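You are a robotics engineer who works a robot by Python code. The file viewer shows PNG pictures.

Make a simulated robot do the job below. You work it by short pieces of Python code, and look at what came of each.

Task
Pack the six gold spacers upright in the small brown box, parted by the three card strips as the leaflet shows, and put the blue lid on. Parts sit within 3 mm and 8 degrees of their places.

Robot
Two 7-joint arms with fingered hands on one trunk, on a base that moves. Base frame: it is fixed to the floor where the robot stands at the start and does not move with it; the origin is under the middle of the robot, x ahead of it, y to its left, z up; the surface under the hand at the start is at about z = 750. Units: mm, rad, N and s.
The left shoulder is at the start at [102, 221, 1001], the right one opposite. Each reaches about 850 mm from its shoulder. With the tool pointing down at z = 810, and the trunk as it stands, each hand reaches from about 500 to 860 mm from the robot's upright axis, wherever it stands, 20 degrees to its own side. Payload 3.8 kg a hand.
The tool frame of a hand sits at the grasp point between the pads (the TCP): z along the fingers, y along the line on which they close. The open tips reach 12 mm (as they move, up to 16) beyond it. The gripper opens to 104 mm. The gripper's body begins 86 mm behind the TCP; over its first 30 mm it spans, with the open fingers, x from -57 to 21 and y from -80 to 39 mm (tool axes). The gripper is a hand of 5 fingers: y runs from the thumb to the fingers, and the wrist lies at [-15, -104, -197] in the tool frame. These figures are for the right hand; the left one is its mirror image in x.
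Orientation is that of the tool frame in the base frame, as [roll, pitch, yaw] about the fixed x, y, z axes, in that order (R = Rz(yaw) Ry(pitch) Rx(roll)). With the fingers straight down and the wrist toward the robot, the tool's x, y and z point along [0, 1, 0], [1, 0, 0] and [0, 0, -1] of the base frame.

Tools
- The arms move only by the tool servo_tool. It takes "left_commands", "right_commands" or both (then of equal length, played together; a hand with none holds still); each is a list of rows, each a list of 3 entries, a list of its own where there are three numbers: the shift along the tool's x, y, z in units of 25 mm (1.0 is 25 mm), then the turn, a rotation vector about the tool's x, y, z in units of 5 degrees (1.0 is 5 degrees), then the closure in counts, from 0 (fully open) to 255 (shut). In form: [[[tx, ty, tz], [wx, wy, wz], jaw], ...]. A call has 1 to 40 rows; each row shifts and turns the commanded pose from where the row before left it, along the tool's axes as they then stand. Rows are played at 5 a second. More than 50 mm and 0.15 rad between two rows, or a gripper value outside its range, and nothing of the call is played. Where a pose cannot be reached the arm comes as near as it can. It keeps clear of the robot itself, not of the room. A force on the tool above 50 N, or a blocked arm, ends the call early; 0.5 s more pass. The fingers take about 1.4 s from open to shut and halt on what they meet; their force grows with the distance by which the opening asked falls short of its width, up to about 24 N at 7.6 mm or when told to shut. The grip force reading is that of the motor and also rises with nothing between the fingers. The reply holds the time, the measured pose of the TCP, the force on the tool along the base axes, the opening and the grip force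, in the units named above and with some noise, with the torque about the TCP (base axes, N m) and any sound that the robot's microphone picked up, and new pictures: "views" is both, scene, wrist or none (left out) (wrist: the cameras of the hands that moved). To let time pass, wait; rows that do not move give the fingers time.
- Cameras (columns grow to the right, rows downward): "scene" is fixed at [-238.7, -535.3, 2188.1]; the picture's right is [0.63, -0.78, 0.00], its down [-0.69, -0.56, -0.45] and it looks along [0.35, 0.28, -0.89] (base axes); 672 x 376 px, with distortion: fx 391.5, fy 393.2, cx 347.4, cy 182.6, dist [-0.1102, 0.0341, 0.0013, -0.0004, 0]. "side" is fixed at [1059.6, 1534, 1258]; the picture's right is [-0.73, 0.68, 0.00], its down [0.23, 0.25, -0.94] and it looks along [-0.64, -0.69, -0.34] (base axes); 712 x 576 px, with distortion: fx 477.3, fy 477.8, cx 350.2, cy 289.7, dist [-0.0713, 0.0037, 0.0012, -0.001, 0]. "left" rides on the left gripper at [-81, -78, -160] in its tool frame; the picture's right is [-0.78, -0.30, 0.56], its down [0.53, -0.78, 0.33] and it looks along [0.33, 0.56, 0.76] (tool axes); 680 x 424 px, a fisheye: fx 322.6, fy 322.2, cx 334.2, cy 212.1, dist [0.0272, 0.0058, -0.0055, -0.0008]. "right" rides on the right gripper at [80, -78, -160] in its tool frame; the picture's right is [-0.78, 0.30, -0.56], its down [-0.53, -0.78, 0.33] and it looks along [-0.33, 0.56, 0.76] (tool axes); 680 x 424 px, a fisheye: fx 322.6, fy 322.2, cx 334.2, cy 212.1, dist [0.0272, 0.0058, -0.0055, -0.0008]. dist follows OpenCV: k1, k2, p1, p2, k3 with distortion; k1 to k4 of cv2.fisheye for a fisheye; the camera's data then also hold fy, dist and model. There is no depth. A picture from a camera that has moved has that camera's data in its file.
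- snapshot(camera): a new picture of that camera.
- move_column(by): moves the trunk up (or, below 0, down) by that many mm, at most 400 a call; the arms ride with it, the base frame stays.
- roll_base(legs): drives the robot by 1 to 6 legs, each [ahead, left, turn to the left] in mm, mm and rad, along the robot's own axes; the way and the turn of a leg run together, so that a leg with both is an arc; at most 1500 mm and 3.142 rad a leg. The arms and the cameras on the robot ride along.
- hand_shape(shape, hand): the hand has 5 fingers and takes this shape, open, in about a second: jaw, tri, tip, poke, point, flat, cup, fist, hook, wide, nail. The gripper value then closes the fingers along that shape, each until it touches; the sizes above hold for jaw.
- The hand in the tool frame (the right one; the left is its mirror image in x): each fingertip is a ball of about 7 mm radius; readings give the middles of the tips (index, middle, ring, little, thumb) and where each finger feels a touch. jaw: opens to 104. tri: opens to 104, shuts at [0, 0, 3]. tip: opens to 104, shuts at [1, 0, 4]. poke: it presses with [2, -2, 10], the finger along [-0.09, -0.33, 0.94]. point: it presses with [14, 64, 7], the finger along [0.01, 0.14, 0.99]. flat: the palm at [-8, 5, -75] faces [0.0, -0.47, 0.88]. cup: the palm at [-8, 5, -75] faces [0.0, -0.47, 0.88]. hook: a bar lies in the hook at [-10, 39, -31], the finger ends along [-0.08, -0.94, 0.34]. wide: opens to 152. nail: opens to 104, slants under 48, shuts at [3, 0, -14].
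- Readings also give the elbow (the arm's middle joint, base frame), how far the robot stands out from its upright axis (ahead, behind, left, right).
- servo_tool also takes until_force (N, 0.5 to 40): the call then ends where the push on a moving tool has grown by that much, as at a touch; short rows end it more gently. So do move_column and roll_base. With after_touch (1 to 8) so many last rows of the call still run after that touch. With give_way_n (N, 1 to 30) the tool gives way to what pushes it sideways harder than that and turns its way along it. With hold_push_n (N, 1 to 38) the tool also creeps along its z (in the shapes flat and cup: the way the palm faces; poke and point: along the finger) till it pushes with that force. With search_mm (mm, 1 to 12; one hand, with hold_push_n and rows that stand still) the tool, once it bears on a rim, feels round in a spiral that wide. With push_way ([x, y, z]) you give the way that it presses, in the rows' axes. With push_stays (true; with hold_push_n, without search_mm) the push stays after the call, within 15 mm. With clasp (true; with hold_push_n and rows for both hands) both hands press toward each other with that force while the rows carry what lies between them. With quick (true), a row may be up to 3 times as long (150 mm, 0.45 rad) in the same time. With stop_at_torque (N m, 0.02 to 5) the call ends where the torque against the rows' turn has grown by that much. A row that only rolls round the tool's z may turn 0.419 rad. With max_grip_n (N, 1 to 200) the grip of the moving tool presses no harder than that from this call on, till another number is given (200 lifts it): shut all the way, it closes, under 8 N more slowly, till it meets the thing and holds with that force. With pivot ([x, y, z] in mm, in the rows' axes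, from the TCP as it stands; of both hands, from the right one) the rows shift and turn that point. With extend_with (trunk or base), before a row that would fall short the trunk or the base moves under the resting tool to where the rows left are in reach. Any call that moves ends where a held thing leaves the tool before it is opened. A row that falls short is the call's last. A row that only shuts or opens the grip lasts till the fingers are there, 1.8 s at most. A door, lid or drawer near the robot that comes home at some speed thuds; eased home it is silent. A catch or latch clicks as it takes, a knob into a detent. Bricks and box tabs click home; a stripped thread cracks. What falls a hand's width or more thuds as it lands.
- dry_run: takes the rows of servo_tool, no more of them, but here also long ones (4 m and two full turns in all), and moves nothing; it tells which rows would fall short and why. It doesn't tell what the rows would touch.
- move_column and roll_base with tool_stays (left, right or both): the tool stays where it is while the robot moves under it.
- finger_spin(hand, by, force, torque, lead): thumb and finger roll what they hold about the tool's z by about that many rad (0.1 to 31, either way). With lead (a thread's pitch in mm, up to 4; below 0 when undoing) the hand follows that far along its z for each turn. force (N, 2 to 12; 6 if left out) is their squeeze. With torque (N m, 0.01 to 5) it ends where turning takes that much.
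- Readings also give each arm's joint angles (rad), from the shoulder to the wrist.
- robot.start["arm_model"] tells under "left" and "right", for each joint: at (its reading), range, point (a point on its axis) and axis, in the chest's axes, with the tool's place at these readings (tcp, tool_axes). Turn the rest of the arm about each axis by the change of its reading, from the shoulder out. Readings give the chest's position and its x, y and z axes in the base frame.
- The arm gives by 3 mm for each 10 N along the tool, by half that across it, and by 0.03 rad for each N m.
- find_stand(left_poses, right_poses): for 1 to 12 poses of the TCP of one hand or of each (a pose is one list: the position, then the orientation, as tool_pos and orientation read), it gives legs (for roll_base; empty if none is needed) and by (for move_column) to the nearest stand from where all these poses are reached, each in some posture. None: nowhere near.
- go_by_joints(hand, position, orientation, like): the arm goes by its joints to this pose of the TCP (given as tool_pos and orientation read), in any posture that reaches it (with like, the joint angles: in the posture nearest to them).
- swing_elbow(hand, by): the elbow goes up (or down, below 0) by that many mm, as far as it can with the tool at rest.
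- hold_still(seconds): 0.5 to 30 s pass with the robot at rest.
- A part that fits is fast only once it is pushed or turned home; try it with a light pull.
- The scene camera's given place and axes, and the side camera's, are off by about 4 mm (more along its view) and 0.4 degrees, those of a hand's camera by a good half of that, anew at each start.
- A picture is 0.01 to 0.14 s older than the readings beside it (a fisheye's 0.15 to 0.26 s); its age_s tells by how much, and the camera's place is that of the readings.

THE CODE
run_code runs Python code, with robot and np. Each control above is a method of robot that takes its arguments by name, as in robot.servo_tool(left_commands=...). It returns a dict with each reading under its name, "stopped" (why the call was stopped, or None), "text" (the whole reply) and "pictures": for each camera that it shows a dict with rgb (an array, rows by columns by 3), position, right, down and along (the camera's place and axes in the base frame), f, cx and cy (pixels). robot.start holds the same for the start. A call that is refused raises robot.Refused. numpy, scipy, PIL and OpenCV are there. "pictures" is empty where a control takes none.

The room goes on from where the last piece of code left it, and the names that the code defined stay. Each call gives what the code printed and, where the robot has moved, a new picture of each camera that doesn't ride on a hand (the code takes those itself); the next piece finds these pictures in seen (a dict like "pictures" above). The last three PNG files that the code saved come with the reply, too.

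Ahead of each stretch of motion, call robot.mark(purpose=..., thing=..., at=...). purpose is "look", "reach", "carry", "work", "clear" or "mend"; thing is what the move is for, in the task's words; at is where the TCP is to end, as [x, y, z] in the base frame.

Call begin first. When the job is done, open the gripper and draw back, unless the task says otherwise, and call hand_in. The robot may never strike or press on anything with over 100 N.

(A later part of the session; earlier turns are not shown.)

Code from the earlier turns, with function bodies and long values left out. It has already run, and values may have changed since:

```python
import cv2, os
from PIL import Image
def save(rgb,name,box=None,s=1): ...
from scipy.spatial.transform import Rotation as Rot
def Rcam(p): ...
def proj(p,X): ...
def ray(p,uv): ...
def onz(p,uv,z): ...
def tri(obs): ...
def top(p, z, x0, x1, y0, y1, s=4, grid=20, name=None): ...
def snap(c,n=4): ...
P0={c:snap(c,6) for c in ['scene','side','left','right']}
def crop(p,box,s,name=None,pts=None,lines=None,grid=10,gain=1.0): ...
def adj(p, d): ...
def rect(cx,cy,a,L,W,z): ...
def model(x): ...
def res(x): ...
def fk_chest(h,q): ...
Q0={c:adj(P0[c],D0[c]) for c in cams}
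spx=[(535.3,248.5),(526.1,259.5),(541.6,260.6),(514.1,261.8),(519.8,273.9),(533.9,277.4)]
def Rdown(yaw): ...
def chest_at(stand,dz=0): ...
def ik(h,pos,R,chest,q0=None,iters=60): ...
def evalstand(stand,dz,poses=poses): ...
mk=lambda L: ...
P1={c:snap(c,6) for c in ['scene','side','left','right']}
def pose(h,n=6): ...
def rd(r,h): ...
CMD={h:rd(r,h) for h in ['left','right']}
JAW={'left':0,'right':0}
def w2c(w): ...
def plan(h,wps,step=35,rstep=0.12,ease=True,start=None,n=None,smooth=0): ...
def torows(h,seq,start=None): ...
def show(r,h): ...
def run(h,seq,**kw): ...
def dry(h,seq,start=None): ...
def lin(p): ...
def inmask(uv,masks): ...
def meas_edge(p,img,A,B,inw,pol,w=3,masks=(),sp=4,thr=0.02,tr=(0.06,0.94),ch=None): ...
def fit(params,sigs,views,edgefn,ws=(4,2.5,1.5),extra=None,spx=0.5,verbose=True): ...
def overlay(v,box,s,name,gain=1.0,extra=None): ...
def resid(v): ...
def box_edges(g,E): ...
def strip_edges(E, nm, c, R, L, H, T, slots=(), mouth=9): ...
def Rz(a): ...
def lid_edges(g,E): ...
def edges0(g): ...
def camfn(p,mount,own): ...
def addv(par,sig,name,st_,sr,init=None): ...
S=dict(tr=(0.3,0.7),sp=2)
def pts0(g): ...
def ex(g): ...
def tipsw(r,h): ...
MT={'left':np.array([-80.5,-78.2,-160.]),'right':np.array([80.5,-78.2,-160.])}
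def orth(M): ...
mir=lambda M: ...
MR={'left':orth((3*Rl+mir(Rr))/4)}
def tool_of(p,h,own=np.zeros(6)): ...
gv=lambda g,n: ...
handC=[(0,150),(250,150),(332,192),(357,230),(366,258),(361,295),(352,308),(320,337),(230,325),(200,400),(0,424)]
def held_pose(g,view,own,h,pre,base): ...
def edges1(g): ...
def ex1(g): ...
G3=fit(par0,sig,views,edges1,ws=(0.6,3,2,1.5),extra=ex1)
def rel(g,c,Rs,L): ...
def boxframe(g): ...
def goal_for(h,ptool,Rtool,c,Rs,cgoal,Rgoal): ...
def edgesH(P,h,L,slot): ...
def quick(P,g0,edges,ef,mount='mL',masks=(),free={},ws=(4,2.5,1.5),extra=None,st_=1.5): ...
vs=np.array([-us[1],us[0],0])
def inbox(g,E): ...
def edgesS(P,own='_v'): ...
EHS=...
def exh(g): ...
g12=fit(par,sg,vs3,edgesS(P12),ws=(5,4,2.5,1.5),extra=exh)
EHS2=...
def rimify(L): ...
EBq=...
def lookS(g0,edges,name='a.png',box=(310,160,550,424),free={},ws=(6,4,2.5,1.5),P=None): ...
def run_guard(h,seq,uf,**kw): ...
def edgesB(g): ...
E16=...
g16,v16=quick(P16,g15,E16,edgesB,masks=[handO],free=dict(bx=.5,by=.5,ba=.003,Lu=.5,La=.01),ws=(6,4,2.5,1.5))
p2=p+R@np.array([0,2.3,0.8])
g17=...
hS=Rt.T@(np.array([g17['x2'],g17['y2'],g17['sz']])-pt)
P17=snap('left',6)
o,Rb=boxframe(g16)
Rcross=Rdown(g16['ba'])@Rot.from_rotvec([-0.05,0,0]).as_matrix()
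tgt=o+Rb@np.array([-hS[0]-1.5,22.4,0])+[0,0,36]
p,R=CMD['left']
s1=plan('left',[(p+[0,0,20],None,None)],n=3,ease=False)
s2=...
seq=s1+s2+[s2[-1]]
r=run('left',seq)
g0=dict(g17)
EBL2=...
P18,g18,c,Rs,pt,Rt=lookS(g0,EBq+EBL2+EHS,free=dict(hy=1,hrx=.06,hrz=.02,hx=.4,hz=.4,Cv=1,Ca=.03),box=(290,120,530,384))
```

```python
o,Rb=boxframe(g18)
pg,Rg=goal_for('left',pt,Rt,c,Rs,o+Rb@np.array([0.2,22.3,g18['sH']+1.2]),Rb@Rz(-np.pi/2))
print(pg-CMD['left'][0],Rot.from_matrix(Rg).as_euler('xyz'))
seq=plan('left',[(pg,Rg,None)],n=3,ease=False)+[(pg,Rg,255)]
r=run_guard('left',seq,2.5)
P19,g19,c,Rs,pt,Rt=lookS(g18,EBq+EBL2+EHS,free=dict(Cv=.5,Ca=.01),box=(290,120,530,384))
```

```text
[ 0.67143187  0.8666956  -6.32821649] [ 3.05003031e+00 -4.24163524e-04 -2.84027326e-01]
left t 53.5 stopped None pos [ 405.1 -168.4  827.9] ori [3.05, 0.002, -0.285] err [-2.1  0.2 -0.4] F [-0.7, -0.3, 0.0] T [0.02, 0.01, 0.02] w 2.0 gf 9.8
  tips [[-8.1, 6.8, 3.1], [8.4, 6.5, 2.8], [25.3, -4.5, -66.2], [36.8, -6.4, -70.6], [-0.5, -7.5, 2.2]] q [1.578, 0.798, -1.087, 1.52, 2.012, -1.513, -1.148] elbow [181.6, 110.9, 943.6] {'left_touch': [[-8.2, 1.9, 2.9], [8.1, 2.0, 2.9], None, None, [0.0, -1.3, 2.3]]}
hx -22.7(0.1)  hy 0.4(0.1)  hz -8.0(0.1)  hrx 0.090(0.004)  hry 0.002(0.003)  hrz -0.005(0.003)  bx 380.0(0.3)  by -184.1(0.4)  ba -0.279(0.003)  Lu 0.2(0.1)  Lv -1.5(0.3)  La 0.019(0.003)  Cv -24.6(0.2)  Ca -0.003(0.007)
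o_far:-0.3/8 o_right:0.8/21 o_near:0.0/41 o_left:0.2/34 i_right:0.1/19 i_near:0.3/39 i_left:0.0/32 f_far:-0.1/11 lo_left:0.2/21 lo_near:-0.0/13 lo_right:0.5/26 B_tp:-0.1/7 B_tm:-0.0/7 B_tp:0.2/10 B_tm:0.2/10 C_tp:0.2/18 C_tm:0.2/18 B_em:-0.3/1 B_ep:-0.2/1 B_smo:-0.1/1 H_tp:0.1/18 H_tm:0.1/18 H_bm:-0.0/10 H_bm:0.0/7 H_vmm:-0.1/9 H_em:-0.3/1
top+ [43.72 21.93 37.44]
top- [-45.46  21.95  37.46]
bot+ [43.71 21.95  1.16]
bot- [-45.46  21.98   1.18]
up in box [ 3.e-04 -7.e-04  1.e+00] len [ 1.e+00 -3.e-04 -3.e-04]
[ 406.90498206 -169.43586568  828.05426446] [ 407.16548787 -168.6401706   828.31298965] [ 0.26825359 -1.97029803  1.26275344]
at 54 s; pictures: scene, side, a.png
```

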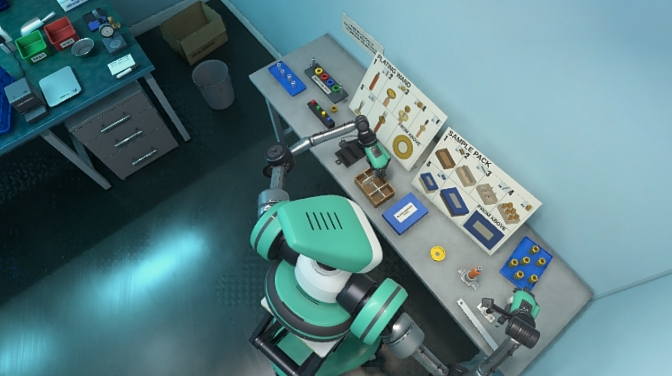

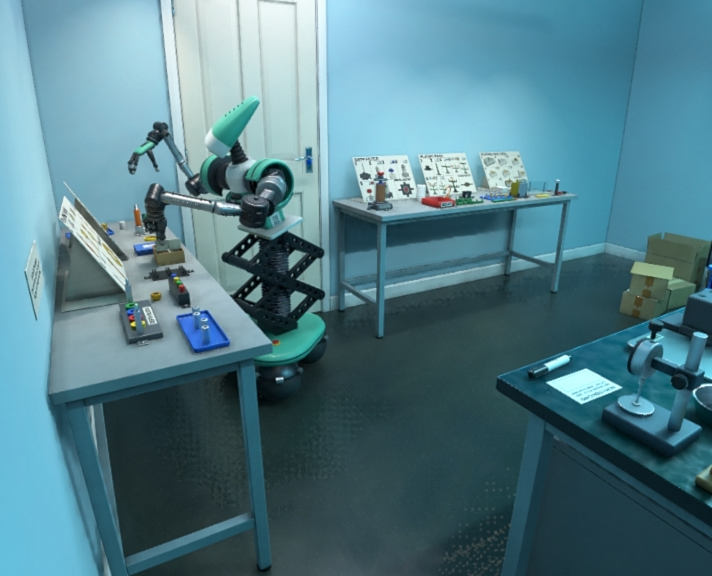

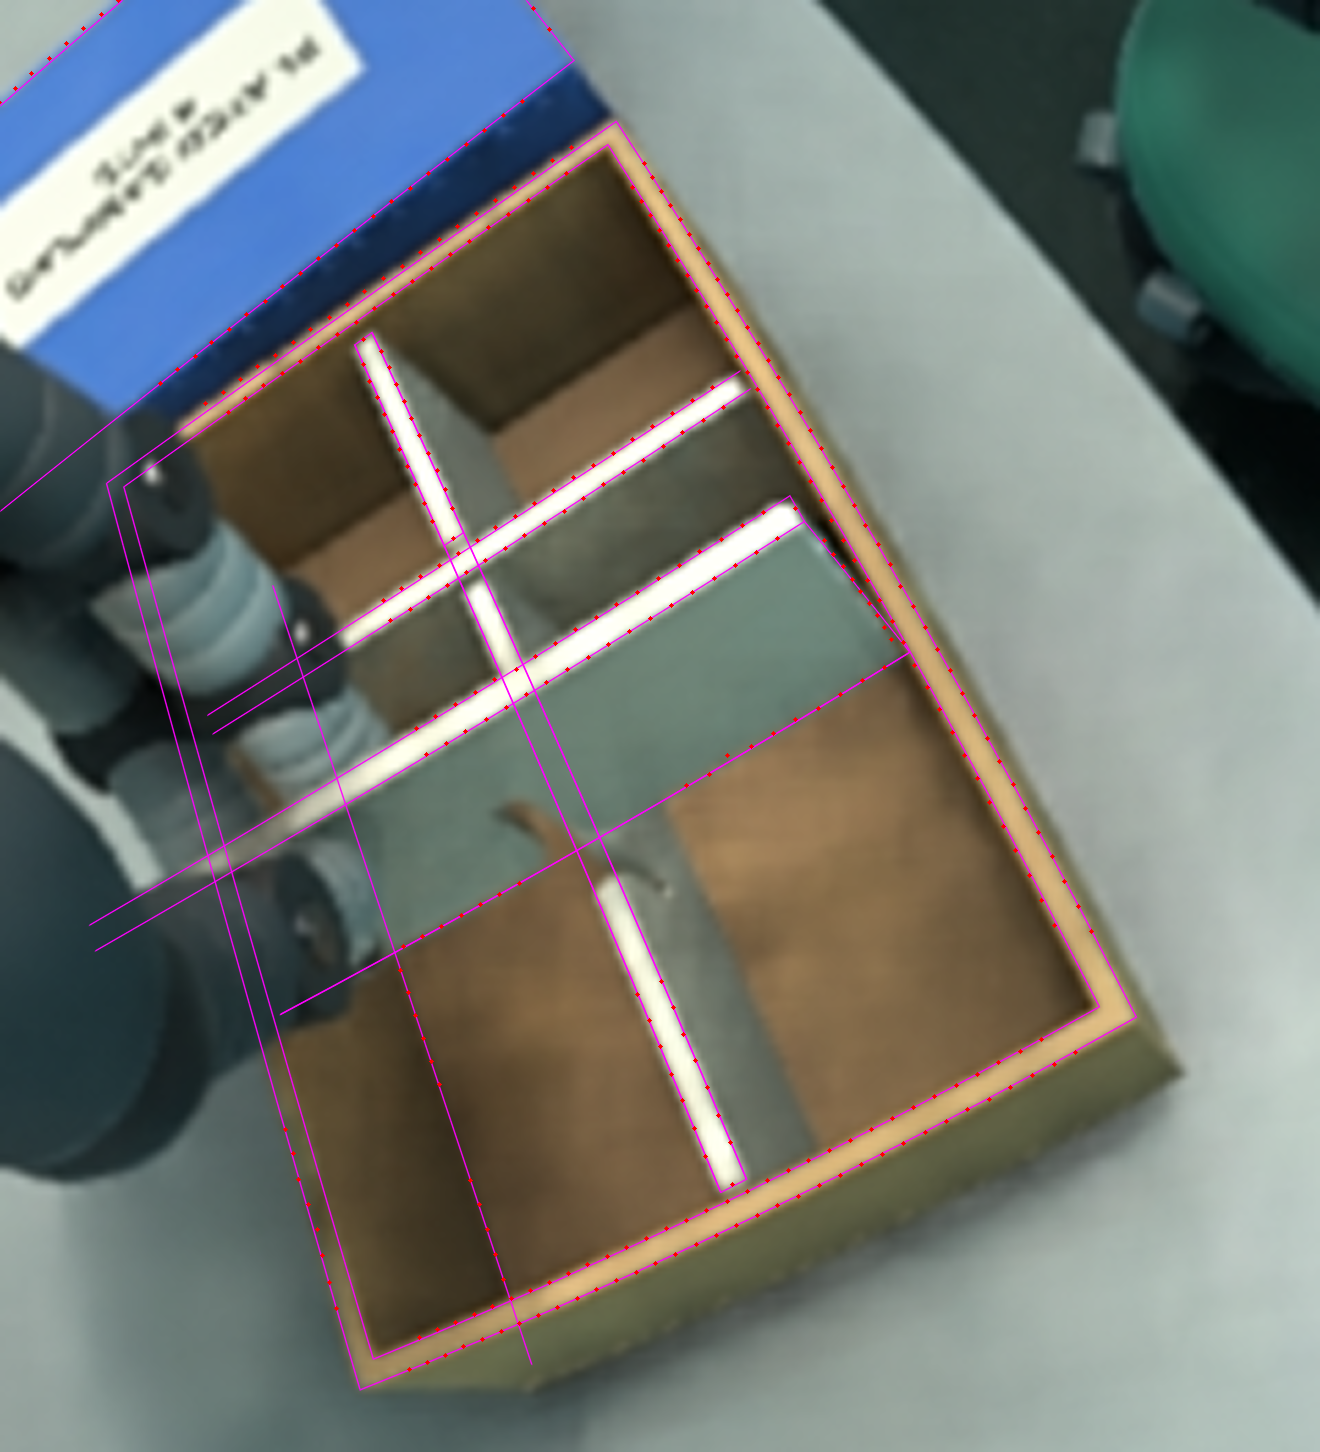

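```python
o,Rb=boxframe(g19); p,R=CMD['left']
pg=p+Rb@np.array([1.1,0.4,0])
zs=[0,0.8,2.5,5,9,13,17,20.5,23.5,26.5,29.5,33,36,38.5,40,41,41.8,42.6,43.4,44.2,45,45.8]
seq=[(pg+[0,0,-z],R,255) for z in zs]
r=run_guard('left',seq,2.2)
P20,g20,c,Rs,pt,Rt=lookS(g19,EBq+EBL2+EHS2,free=dict(Cv=.5,Ca=.01),box=(270,90,530,384))
```

```text
left t 57.7 stopped stopped in row 18 (left hand): the force on the tool changed by as much as was asked; the commanded pose now lies on the row's line, as far along as the tool got pos [ 407.5 -168.4  787.2] ori [3.05, 0.002, -0.285] err [-0.8  0.2  4.7] F [0.1, 0.5, 0.2] T [0.02, -0.04, 0.0] w 2.4 gf 9.5
  tips [[-7.8, 6.4, 2.8], [8.4, 6.5, 2.8], [25.3, -4.5, -66.2], [36.8, -6.4, -70.6], [-0.5, -7.5, 2.2]] q [1.504, 0.794, -1.098, 1.51, 1.972, -1.466, -1.203] elbow [179.0, 110.7, 931.2] {'left_touch': [[-8.2, 2.1, 3.2], [9.1, 1.5, 2.7], None, None, [-0.6, -0.2, 2.5]]}
t: 57.7
left_tool_pos: [407.5, -168.4, 787.2]
left_orientation: [3.05, 0.002, -0.285]
left_ft_force: [0.1, 0.5, 0.2]
left_ft_torque: [0.02, -0.04, 0.0]
left_gripper_width: 2.4
left_grip_force: 9.5
left_shape: tri
left_fingertips: [[-7.8, 6.4, 2.8], [8.4, 6.5, 2.8], [25.3, -4.5, -66.2], [36.8, -6.4, -70.6], [-0.5, -7.5, 2.2]]
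left_touch: [[-8.2, 2.1, 3.2], [9.1, 1.5, 2.7], -, -, [-0.6, -0.2, 2.5]]
left_joint angles: [1.504, 0.794, -1.098, 1.51, 1.972, -1.466, -1.203]
left_elbow: [179.0, 110.7, 931.2]
right_tool_pos: [203.7, -796.2, 1020.5]
right_orientation: [-3.141, 0.0, 1.57]
right_ft_force: [0.1, -0.2, 0.6]
right_ft_torque: [0.02, 0.0, 0.02]
right_gripper_width: 103.6
right_grip_force: 0.1
right_shape: jaw
right_fingertips: [[5.3, 57.9, 2.8], [-11.2, 59.3, 4.4], [-28.5, 58.5, 0.0], [-43.4, 56.8, -18.8], [0.8, -58.9, 2.6]]
right_joint angles: [-0.003, 1.203, 1.396, 2.0, 1.538, -2.005, 0.072]
right_elbow: [-57.9, -801.9, 929.4]
left joints allow a turn about the tool's z of: [1.92, -3.84]
trunk travel left (down, up): [-102.0, 354.0]
robot x, y, heading: [-137.6, -296.2, -0.004]
stands out: [649.0, 362.0, 488.0, 560.0]
chest position: [-72.9, -297.2, 1016.0]
chest axes: [[0.9471, -0.0022, -0.321], [0.0023, 1.0, 0.0001], [0.321, -0.0008, 0.9471]]
stopped in row 18 (left hand): the force on the tool changed by as much as was asked; the commanded pose now lies on the row's line, as far along as the tool got
hx -22.7(0.2)  hy -0.0(0.1)  hz -8.0(0.1)  hrx 0.089(0.020)  hry 0.003(0.003)  hrz 0.000(0.004)  bx 381.0(0.3)  by -185.4(0.4)  ba -0.287(0.002)  Lu 0.4(0.1)  Lv -1.8(0.2)  La 0.018(0.002)  Cv -24.8(0.2)  Ca -0.003(0.007)
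o_far:0.2/2 o_right:0.8/24 o_near:0.2/46 o_left:0.1/34 i_right:0.2/23 i_near:0.2/44 i_left:0.1/38 f_far:-1.3/1 lo_left:0.2/23 lo_near:0.0/12 lo_right:0.0/28 B_tp:-0.0/8 B_tm:-0.0/8 B_tp:0.1/12 B_tm:0.1/12 C_tp:0.2/17 C_tm:0.1/17 B_em:-0.2/1 B_ep:-0.2/1 B_smo:-0.1/1 H_tp:-0.1/18 H_tm:0.2/18
top+ [43.47 23.01 -3.56]
top- [-45.7   22.74  -3.87]
bot+ [ 43.6   23.03 -39.84]
bot- [-45.58  22.76 -40.14]
up in box [-3.4e-03 -5.0e-04  1.0e+00] len [1.     0.003  0.0034]
[ 407.96571583 -170.22211115  786.99772203] [ 408.33307356 -168.5580509   787.2       ] [-0.95211996 -1.18804046 -0.27185268]
at 58 s; pictures: scene, side, a.png
```

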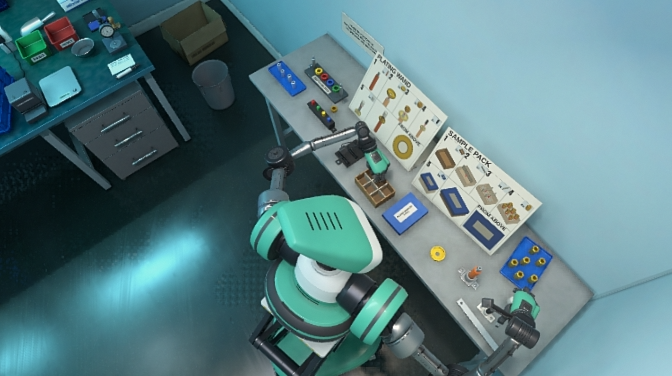

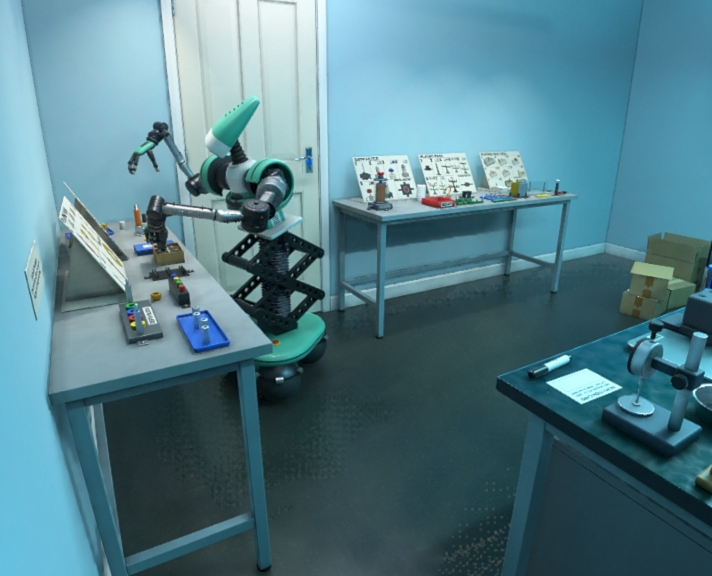

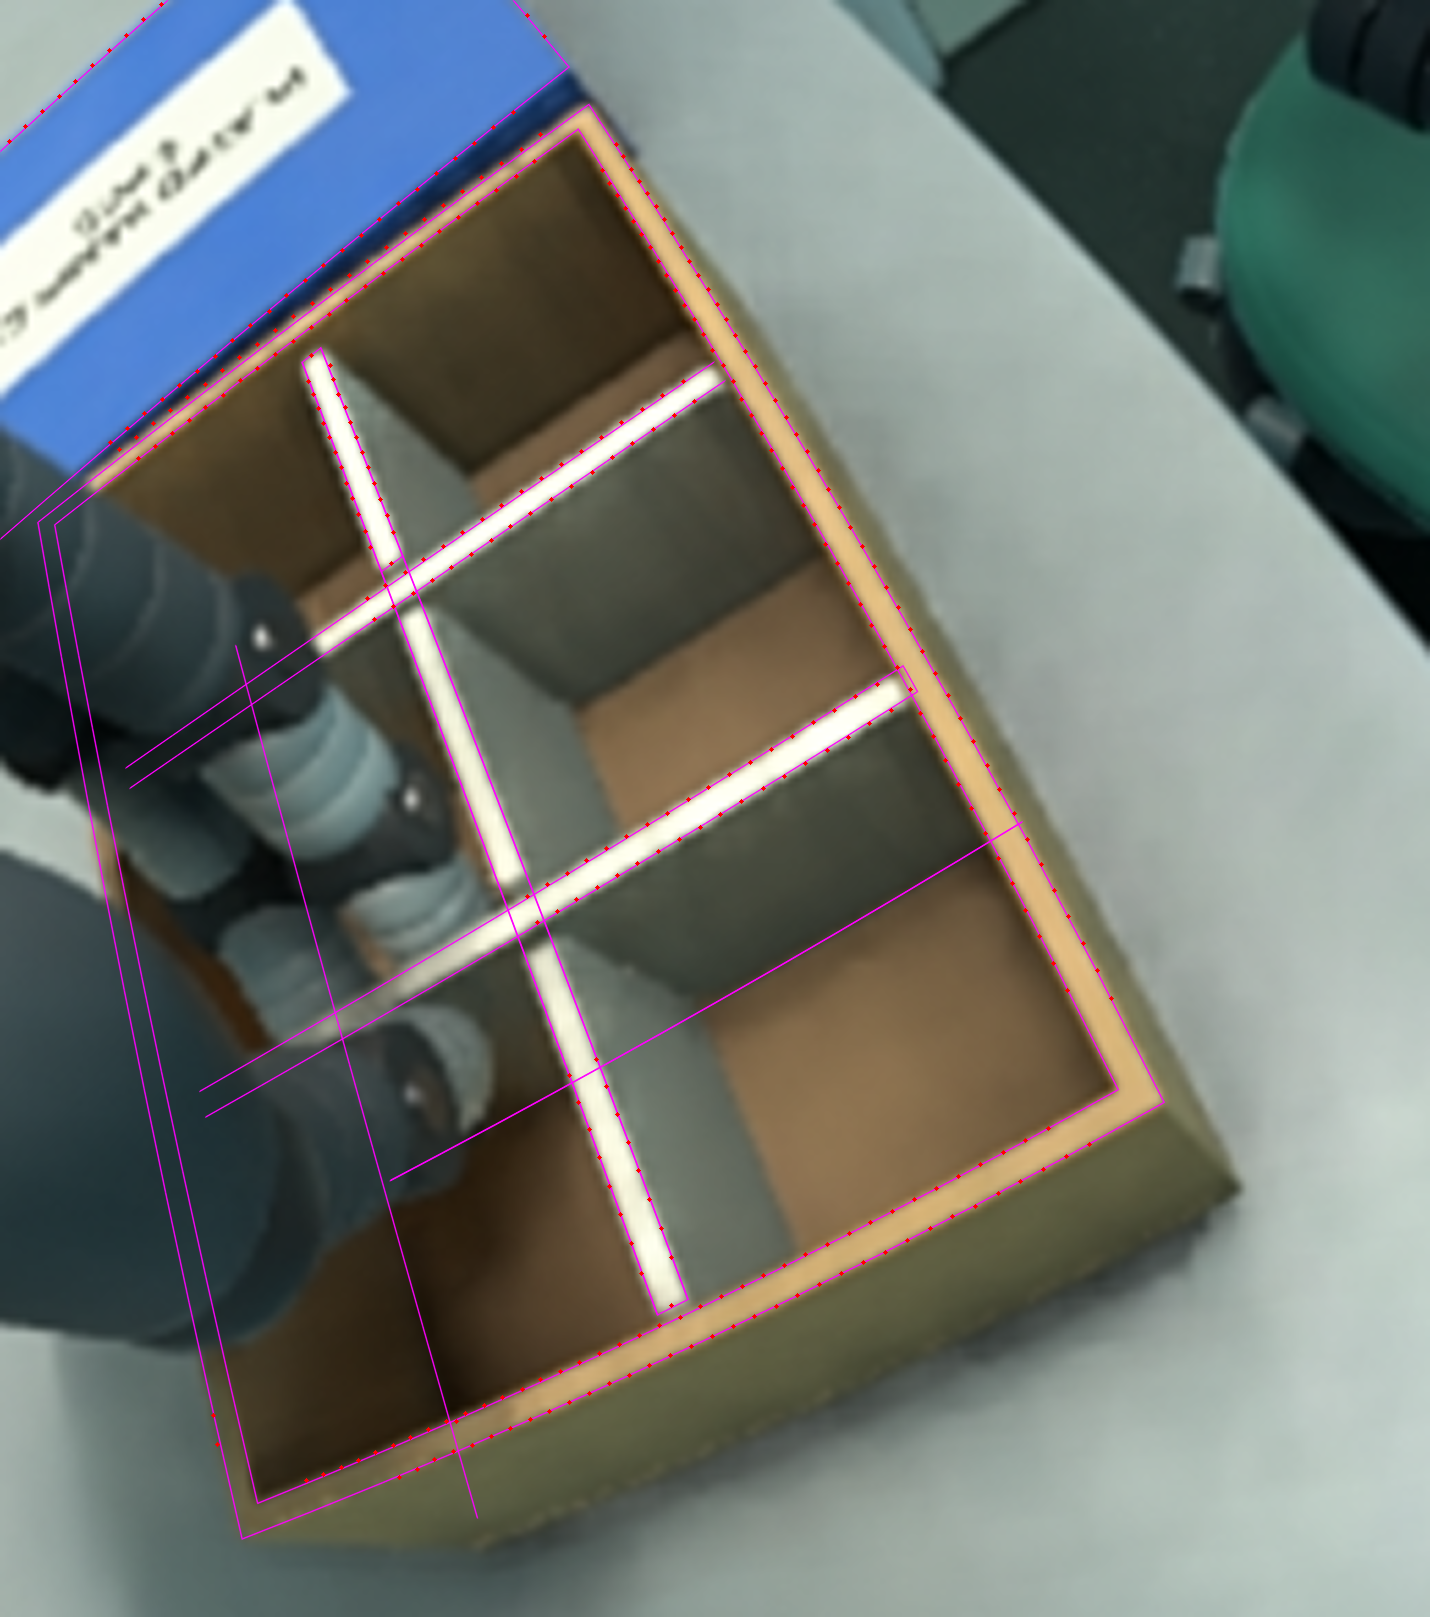

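```python
def cam_in_tool(h,g):
    p=dict(P0[h]); p['position']=MT[h].copy(); p['right'],p['down'],p['along']=MR[h]
    return adj(p,gv(g,'mL' if h=='left' else 'mR'))
ct=cam_in_tool('left',g12)
def onx(p,uv,x):
    d=ray(p,uv); return (p['position']+d*(x-p['position'][0])/d[0]).round(1)
print('33: tip',onx(ct,(343,237.5),-8.6),'DIP',onx(ct,(337.3,213),-16),'PIP',onx(ct,(312.5,187),-17),'thumbIP',onx(ct,(355.2,321),-8.5))
print('20: tip',onx(ct,(346,248),-8.6),'DIP',onx(ct,(339,219.7),-16),'PIP',onx(ct,(312.7,192),-17),'thumbIP',onx(ct,(352,307),-8.5))
print('2: DIP',onx(ct,(346,235),-16),'PIP',onx(ct,(319,206),-17),'thumbIP',onx(ct,(346,290),-8.5))
# spacers from the right camera at this stand, the left one and the scene camera
qR=camfn(P1['right'],'mR','_d')(G3); qL=camfn(P1['left'],'mL','_c')(G3)
sR=[(330,132.3),(315.2,152.3),(343.5,156.4),(290.6,155.2),(304.5,182.1),(333.0,189.5)]
sL={0:(625.5,19.9),1:(652.5,43.4),3:(659.3,67.8),2:(650.5,19.0)}
for i in range(6):
    ob=[(qR,sR[i]),(Q0['scene'],spx[i])]+([(qL,sL[i])] if i in sL else [])
    print(i,tri(ob))
top(qR,793,400,570,-900,-760,8,10,'a.png')
```

```text
33: tip [-8.6 24.5  2.7] DIP [-16.   34.4  -9.1] PIP [-17.   43.2 -31.9] thumbIP [ -8.5 -34.2 -19.2]
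20: tip [-8.6 16.1  1.3] DIP [-16.   28.6 -10.3] PIP [-17.   38.3 -33.7] thumbIP [ -8.5 -26.1 -17.4]
2: DIP [-16.   17.9  -8.7] PIP [-17.   28.8 -31.9] thumbIP [ -8.5 -16.2 -17.4]
0 (array([ 542.89392109, -824.34147147,  795.68188754]), [array([0.8, 0.4]), array([-0.4, -0.1]), array([-0.3, -0.1])])
1 (array([ 482.34577259, -815.98494264,  796.19058465]), [array([0.7, 0.1]), array([-0.3, -0.1]), array([-0.1,  0.2])])
2 (array([ 519.04633027, -866.81416598,  791.65279946]), [array([0.7, 0.2]), array([-0.2, -0.3]), array([0.3, 0.6])])
3 (array([ 445.88404997, -782.82369767,  797.19385342]), [array([0.9, 0.3]), array([-0.3, -0.2]), array([0. , 0.2])])
4 (array([ 421.15504472, -822.81986536,  792.68839124]), [array([0.6, 0.6]), array([-0.3, -0.2])])
5 (array([ 444.3411384 , -872.60059686,  789.35396568]), [array([0.5, 0.7]), array([-0.2, -0.3])])
at 58 s; pictures: a.png
```

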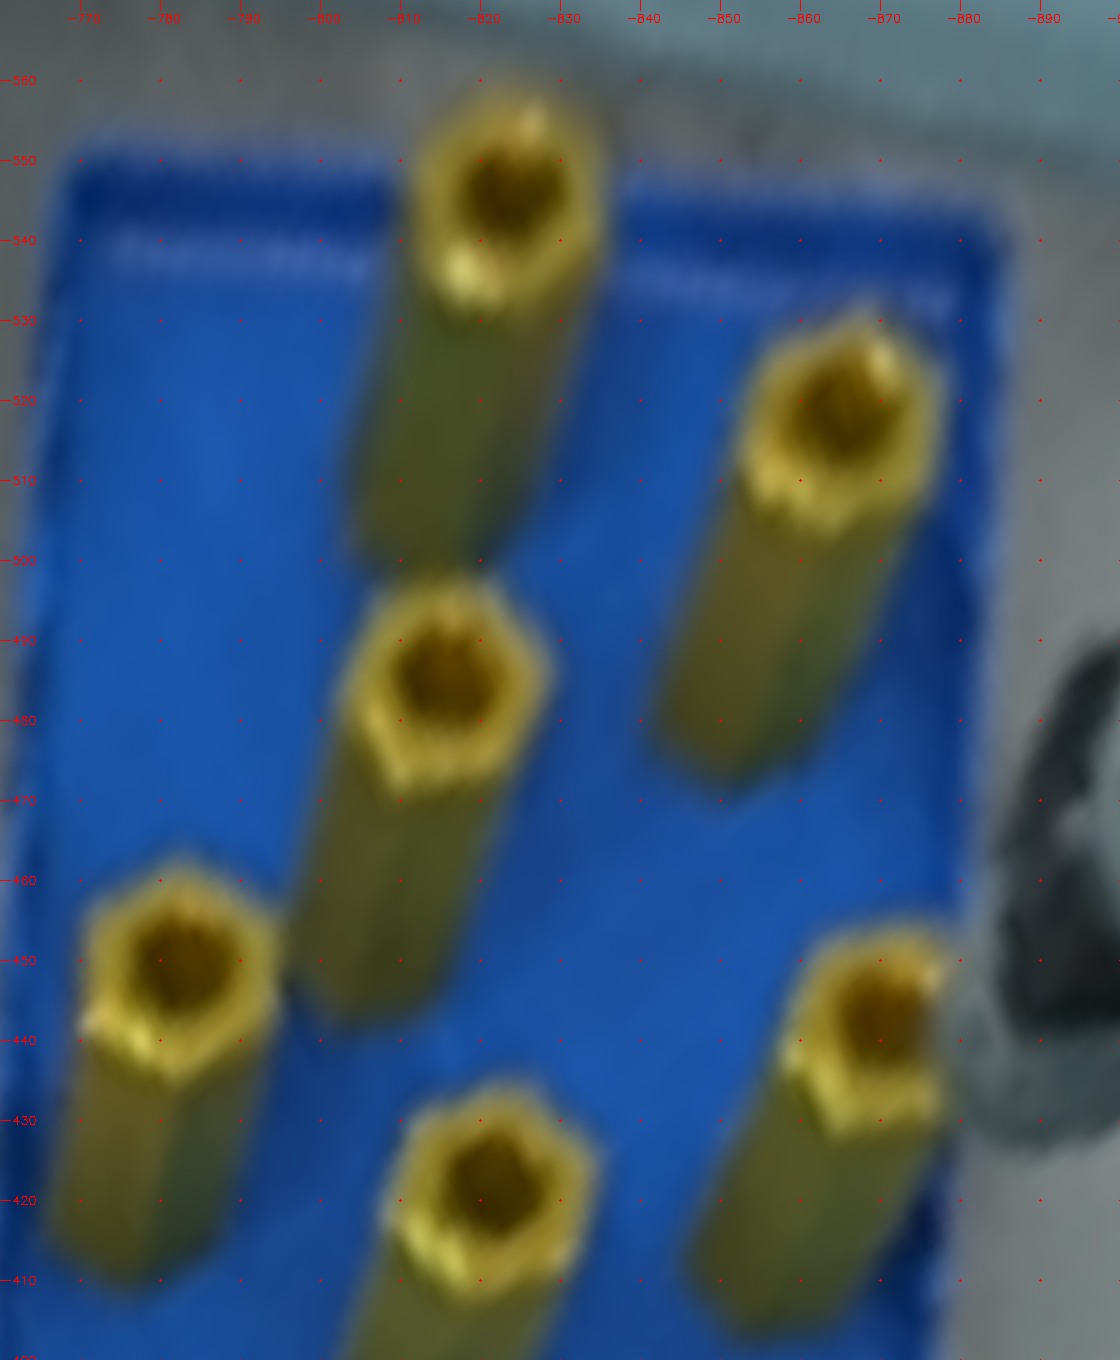

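```python
Pr=snap('right',24)
BL=np.array([494.9,-288.2,754.4]);BR=np.array([431,-705,755.]);TR=np.array([578.7,-728.3,1014.8])
ex_=(BR-BL)/np.linalg.norm(BR-BL); ey_=TR-BR; ey_-=ex_*(ey_@ex_); ey_/=np.linalg.norm(ey_)
def leaf(p,a0,a1,b0,b1,s,name,gain=1.3):
    A,B=np.meshgrid(np.arange(a0,a1,1/s),np.arange(b1,b0,-1/s))
    uv=proj(p,BL+A[...,None]*ex_+B[...,None]*ey_).astype(np.float32)
    im=cv2.remap(np.clip(p['rgb']*float(gain),0,255).astype(np.uint8),uv[...,0],uv[...,1],cv2.INTER_LANCZOS4); Image.fromarray(im).save(name); return im
im=leaf(Pr,305,425,130,270,9,'a.png')
g=im.astype(float)[...,:2].mean(2); Image.fromarray(np.clip((g-70)*2.6,0,255).astype(np.uint8)).save('b.png')
```

```text
at 58 s; pictures: a.png, b.png
```

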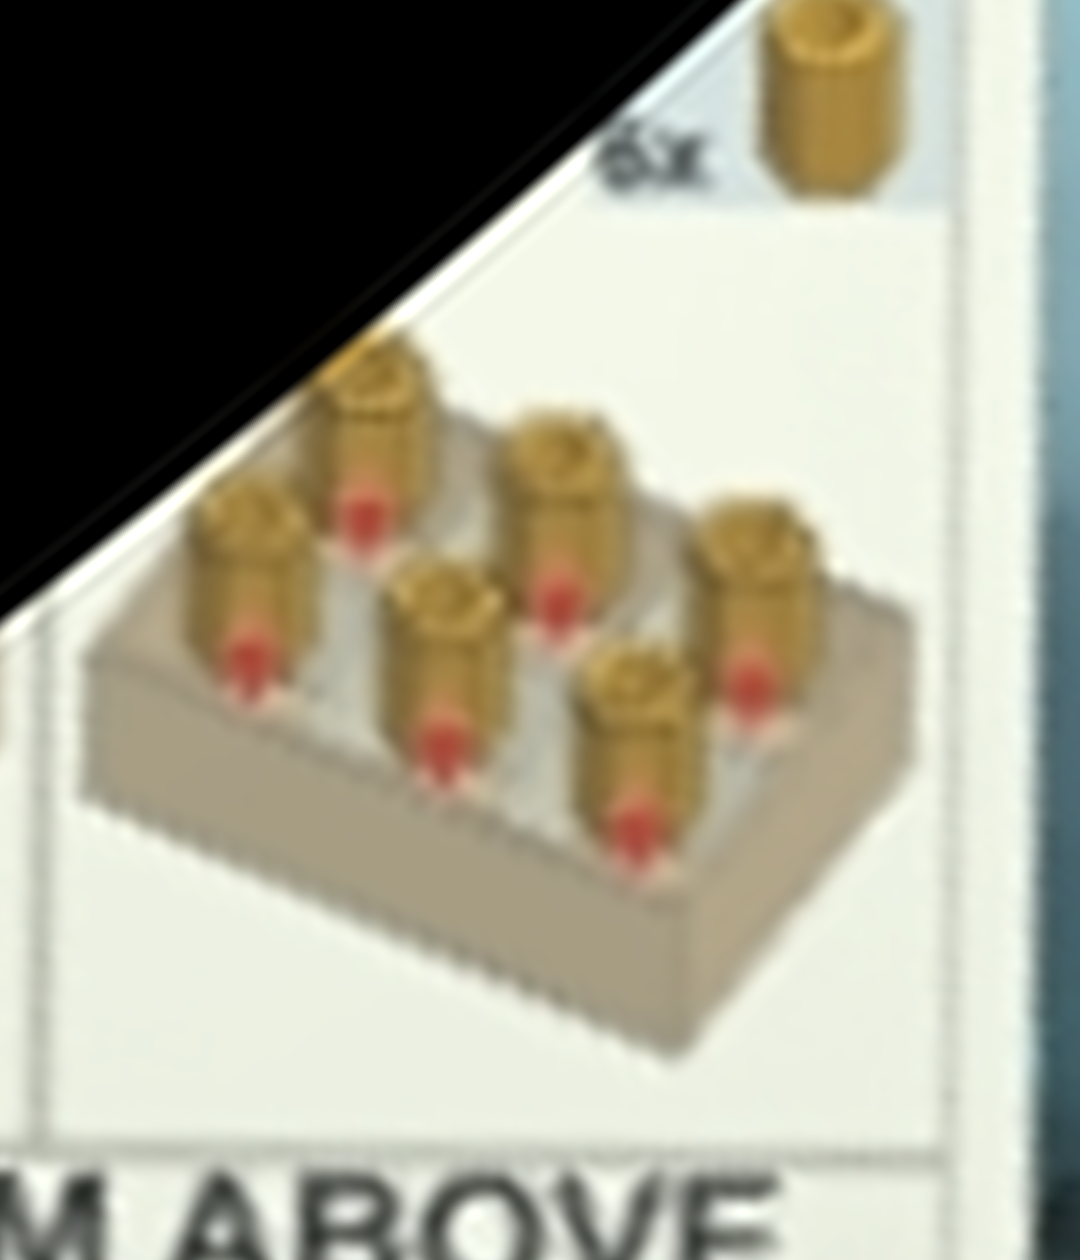

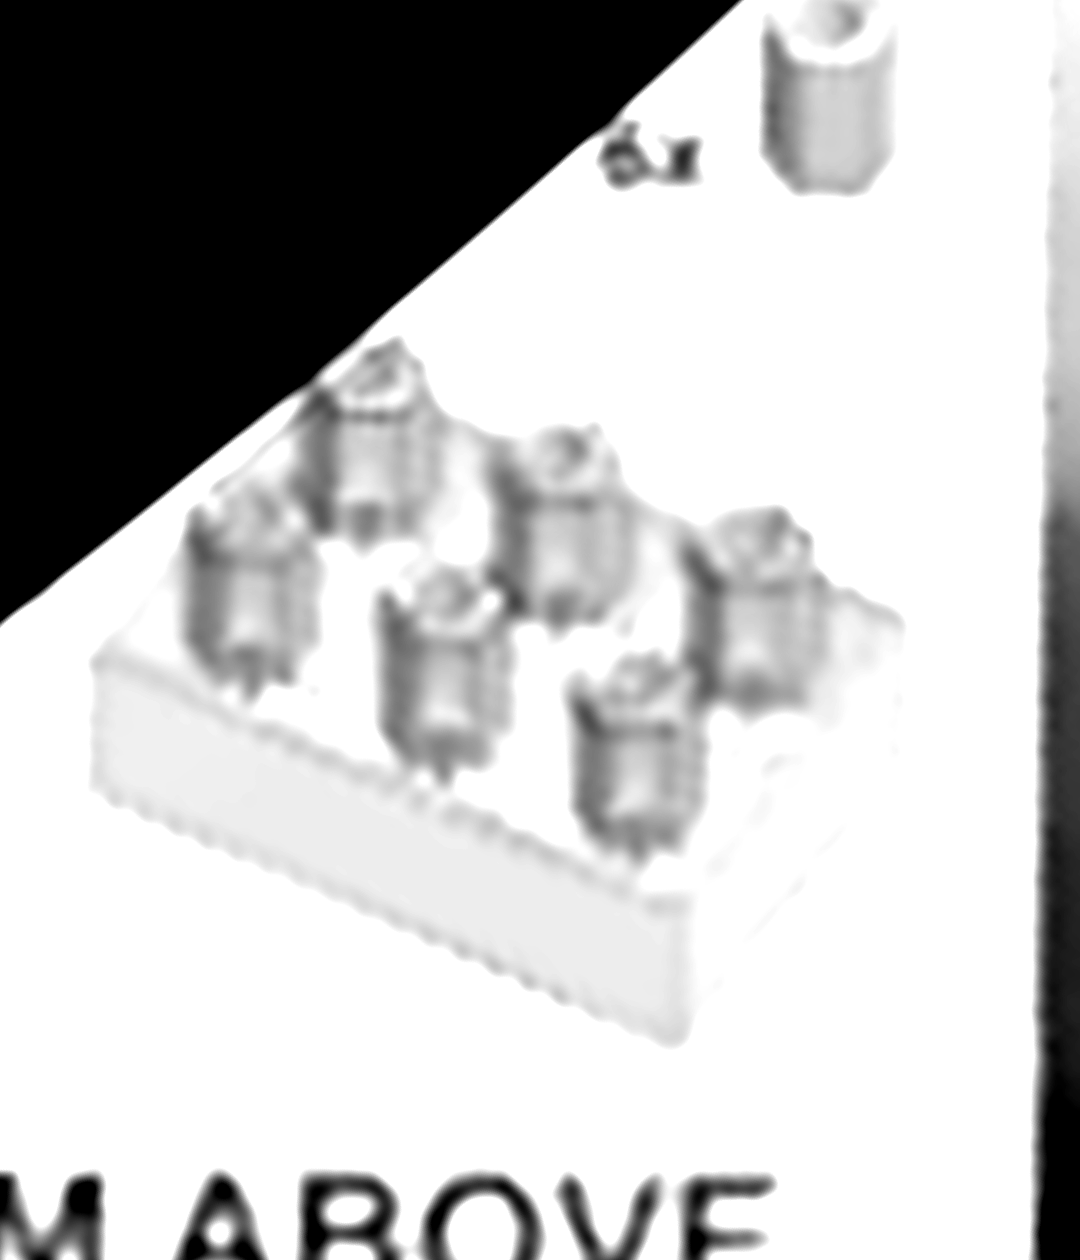

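```python
CMD['left']=(np.array([408.33,-168.56,786.8]),CMD['left'][1])
p,R=CMD['left']
robot.mark(purpose='clear',thing='second short card strip',at=[436,10,880])
r=run('left',[(p,R,w2c(6)),(p,R,w2c(13)),(p+[0,0,5],R,w2c(13)),(p+[0,0,14],R,w2c(14)),(p+[0,0,28],R,w2c(16))])
robot.mark(purpose='reach',thing='gold spacer 1',at=[420,-822,795])
r=robot.hand_shape(shape='tip',hand='right')
CMD['right']=(np.array([203.7,-796.2,1020.5]),Rdown(1.570)); show(r,'right')
def Rth(th): return Rdown(th+np.pi/2)
sR_=plan('right',[((400,-820,885),Rth(np.radians(17)),w2c(40)),((420,-822,845),None,None)],step=32,smooth=1)
sL_=plan('left',[(p+[0,10,60],None,None),((436,10,880),Rdown(-0.285),w2c(40))],n=len(sR_),smooth=0.8)
sR_+=[sR_[-1]]; sL_+=[sL_[-1]]
dry('right',sR_)
def run2(sl,sr,**kw):
    r=robot.servo_tool(left_commands=torows('left',sl),right_commands=torows('right',sr),**kw)
    for h,s in [('left',sl),('right',sr)]:
        CMD[h]=(s[-1][0],s[-1][1]); JAW[h]=s[-1][2]; show(r,h)
    if r['stopped']: print(r['text'])
    return r
r=run2(sL_,sR_)
Q1=snap('right',8); PL=snap('left',8)
save(Q1['rgb'],'a.png',None,2); save(PL['rgb'],'b.png',None,2)
```

```text
left t 59.9 stopped None pos [ 406.5 -168.6  816. ] ori [3.05, 0.002, -0.285] err [-1.8 -0.   1.2] F [-0.7, -0.1, 0.2] T [0.03, 0.0, 0.03] w 15.8 gf 0.2
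  tips [[-8.9, 15.0, 3.8], [8.8, 15.7, 2.9], [24.8, -6.7, -55.3], [36.9, -8.1, -62.1], [-0.3, -16.1, 3.1]] q [1.541, 0.794, -1.072, 1.522, 1.99, -1.506, -1.159] elbow [182.7, 114.3, 938.4] {}
right t 60.8 stopped None pos [ 203.8 -796.2 1020.6] ori [3.141, 0.001, 1.569] err [0.1 0.  0.1] F [0.5, -0.2, 0.1] T [0.0, 0.03, 0.01] w 102.7 gf 0.1
  tips [[0.6, 58.1, 3.2], [-8.0, -2.6, -43.6], [-26.1, -7.0, -52.6], [-36.6, -8.3, -54.7], [0.8, -58.9, 2.6]] q [-0.003, 1.203, 1.396, 2.0, 1.538, -2.005, 0.072] elbow [-57.9, -801.9, 929.4] {}
every row is in reach
right fingertips at the last pose, as now bent (base frame): [[474.0, -803.0, 842.0], [419.0, -831.0, 888.0], [420.0, -847.0, 898.0], [422.0, -859.0, 900.0], [363.0, -838.0, 843.0]]
left t 63.9 stopped None pos [434.2   8.9 883.6] ori [3.139, -0.002, -0.28] err [-1.8 -1.1  3.6] F [-1.2, -0.7, 0.3] T [0.02, -0.03, 0.03] w 38.7 gf 0.0
  tips [[-9.6, 27.4, 3.8], [9.1, 26.8, 4.6], [24.8, -6.7, -55.3], [36.9, -8.1, -62.1], [0.4, -28.5, 3.1]] q [1.724, 0.904, -1.031, 1.164, 1.983, -1.88, -1.443] elbow [167.4, 137.9, 983.4] {}
right t 63.9 stopped None pos [ 419.9 -820.4  845.1] ori [3.14, 0.004, 1.867] err [-0.1  1.6  0.1] F [0.2, 0.2, 0.4] T [-0.02, -0.04, 0.0] w 37.3 gf 0.0
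  tips [[-0.5, 27.4, 4.8], [-9.3, -3.7, -47.2], [-24.7, -6.6, -55.3], [-35.5, -9.9, -61.7], [-0.2, -28.6, 2.6]] q [-0.274, 1.614, 0.672, 1.464, 1.857, -1.047, -0.438] elbow [-2.4, -810.7, 1016.4] {}
at 64 s; pictures: scene, side, a.png, b.png
```

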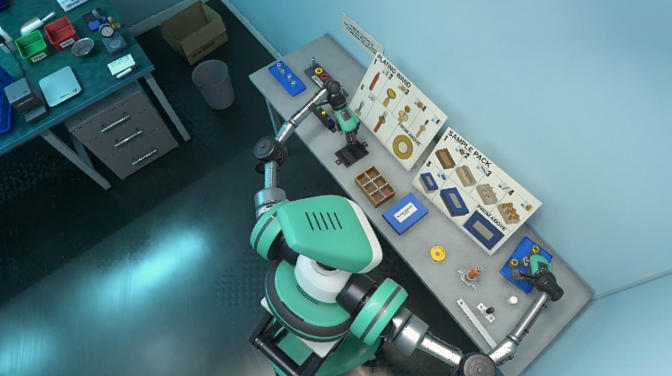

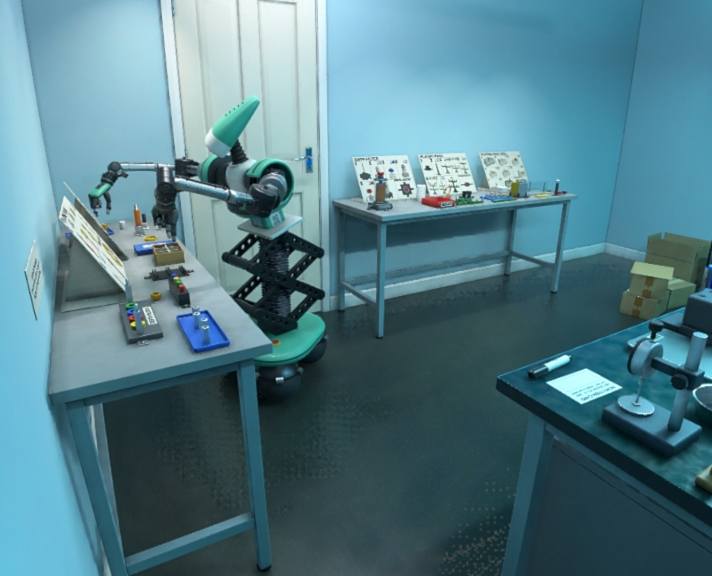

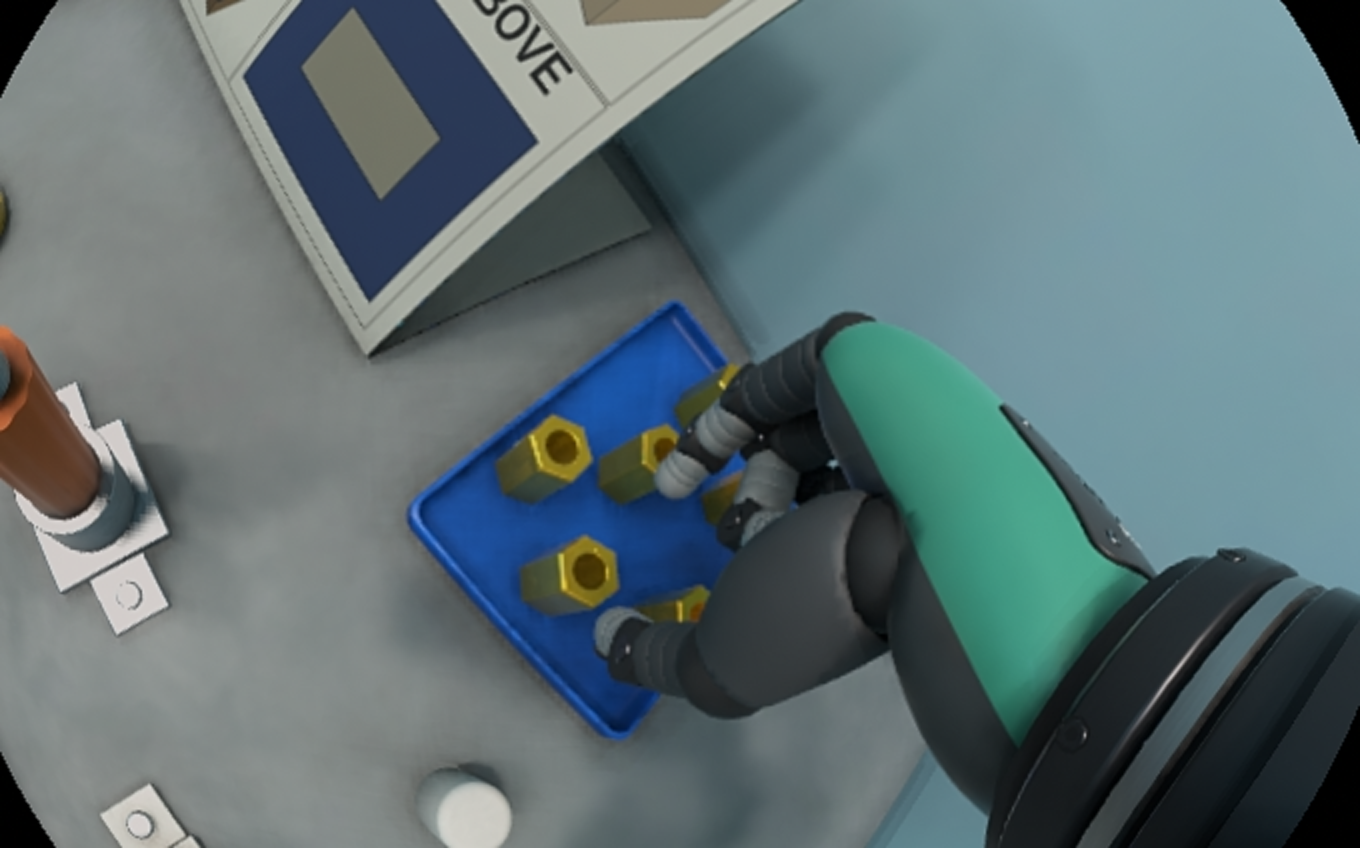

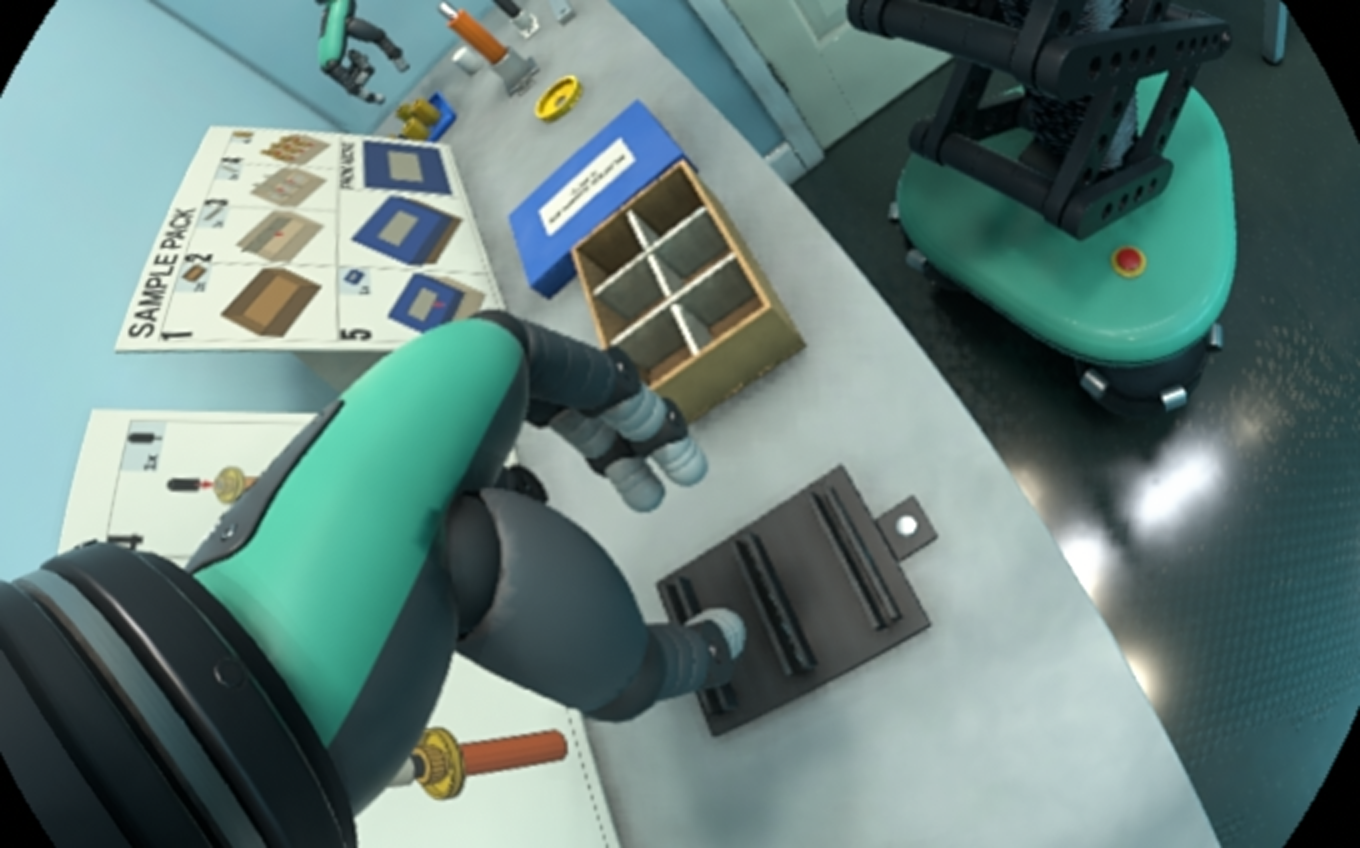

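```python
# render the left start picture as the mirrored right camera would see it, and compare hand details
def mirror_img(p):
    H,W=p['rgb'].shape[:2]; U,V=np.meshgrid(np.arange(W),np.arange(H))
    q=dict(p); q['rgb']=cv2.remap(p['rgb'],(2*p['cx']-U).astype(np.float32),V.astype(np.float32),cv2.INTER_CUBIC); q.pop('_lin',None); return q
Lm=mirror_img(P0['left'])
a=crop(Lm,(265,145,465,400),3.5,gain=1.3); b=crop(P0['right'],(265,145,465,400),3.5,gain=1.8)
Image.fromarray(np.hstack([a,b])).save('a.png')
crop(Q1,(230,190,380,350),8,'b.png',gain=1.5)
```

```text
at 64 s; pictures: a.png, b.png
```

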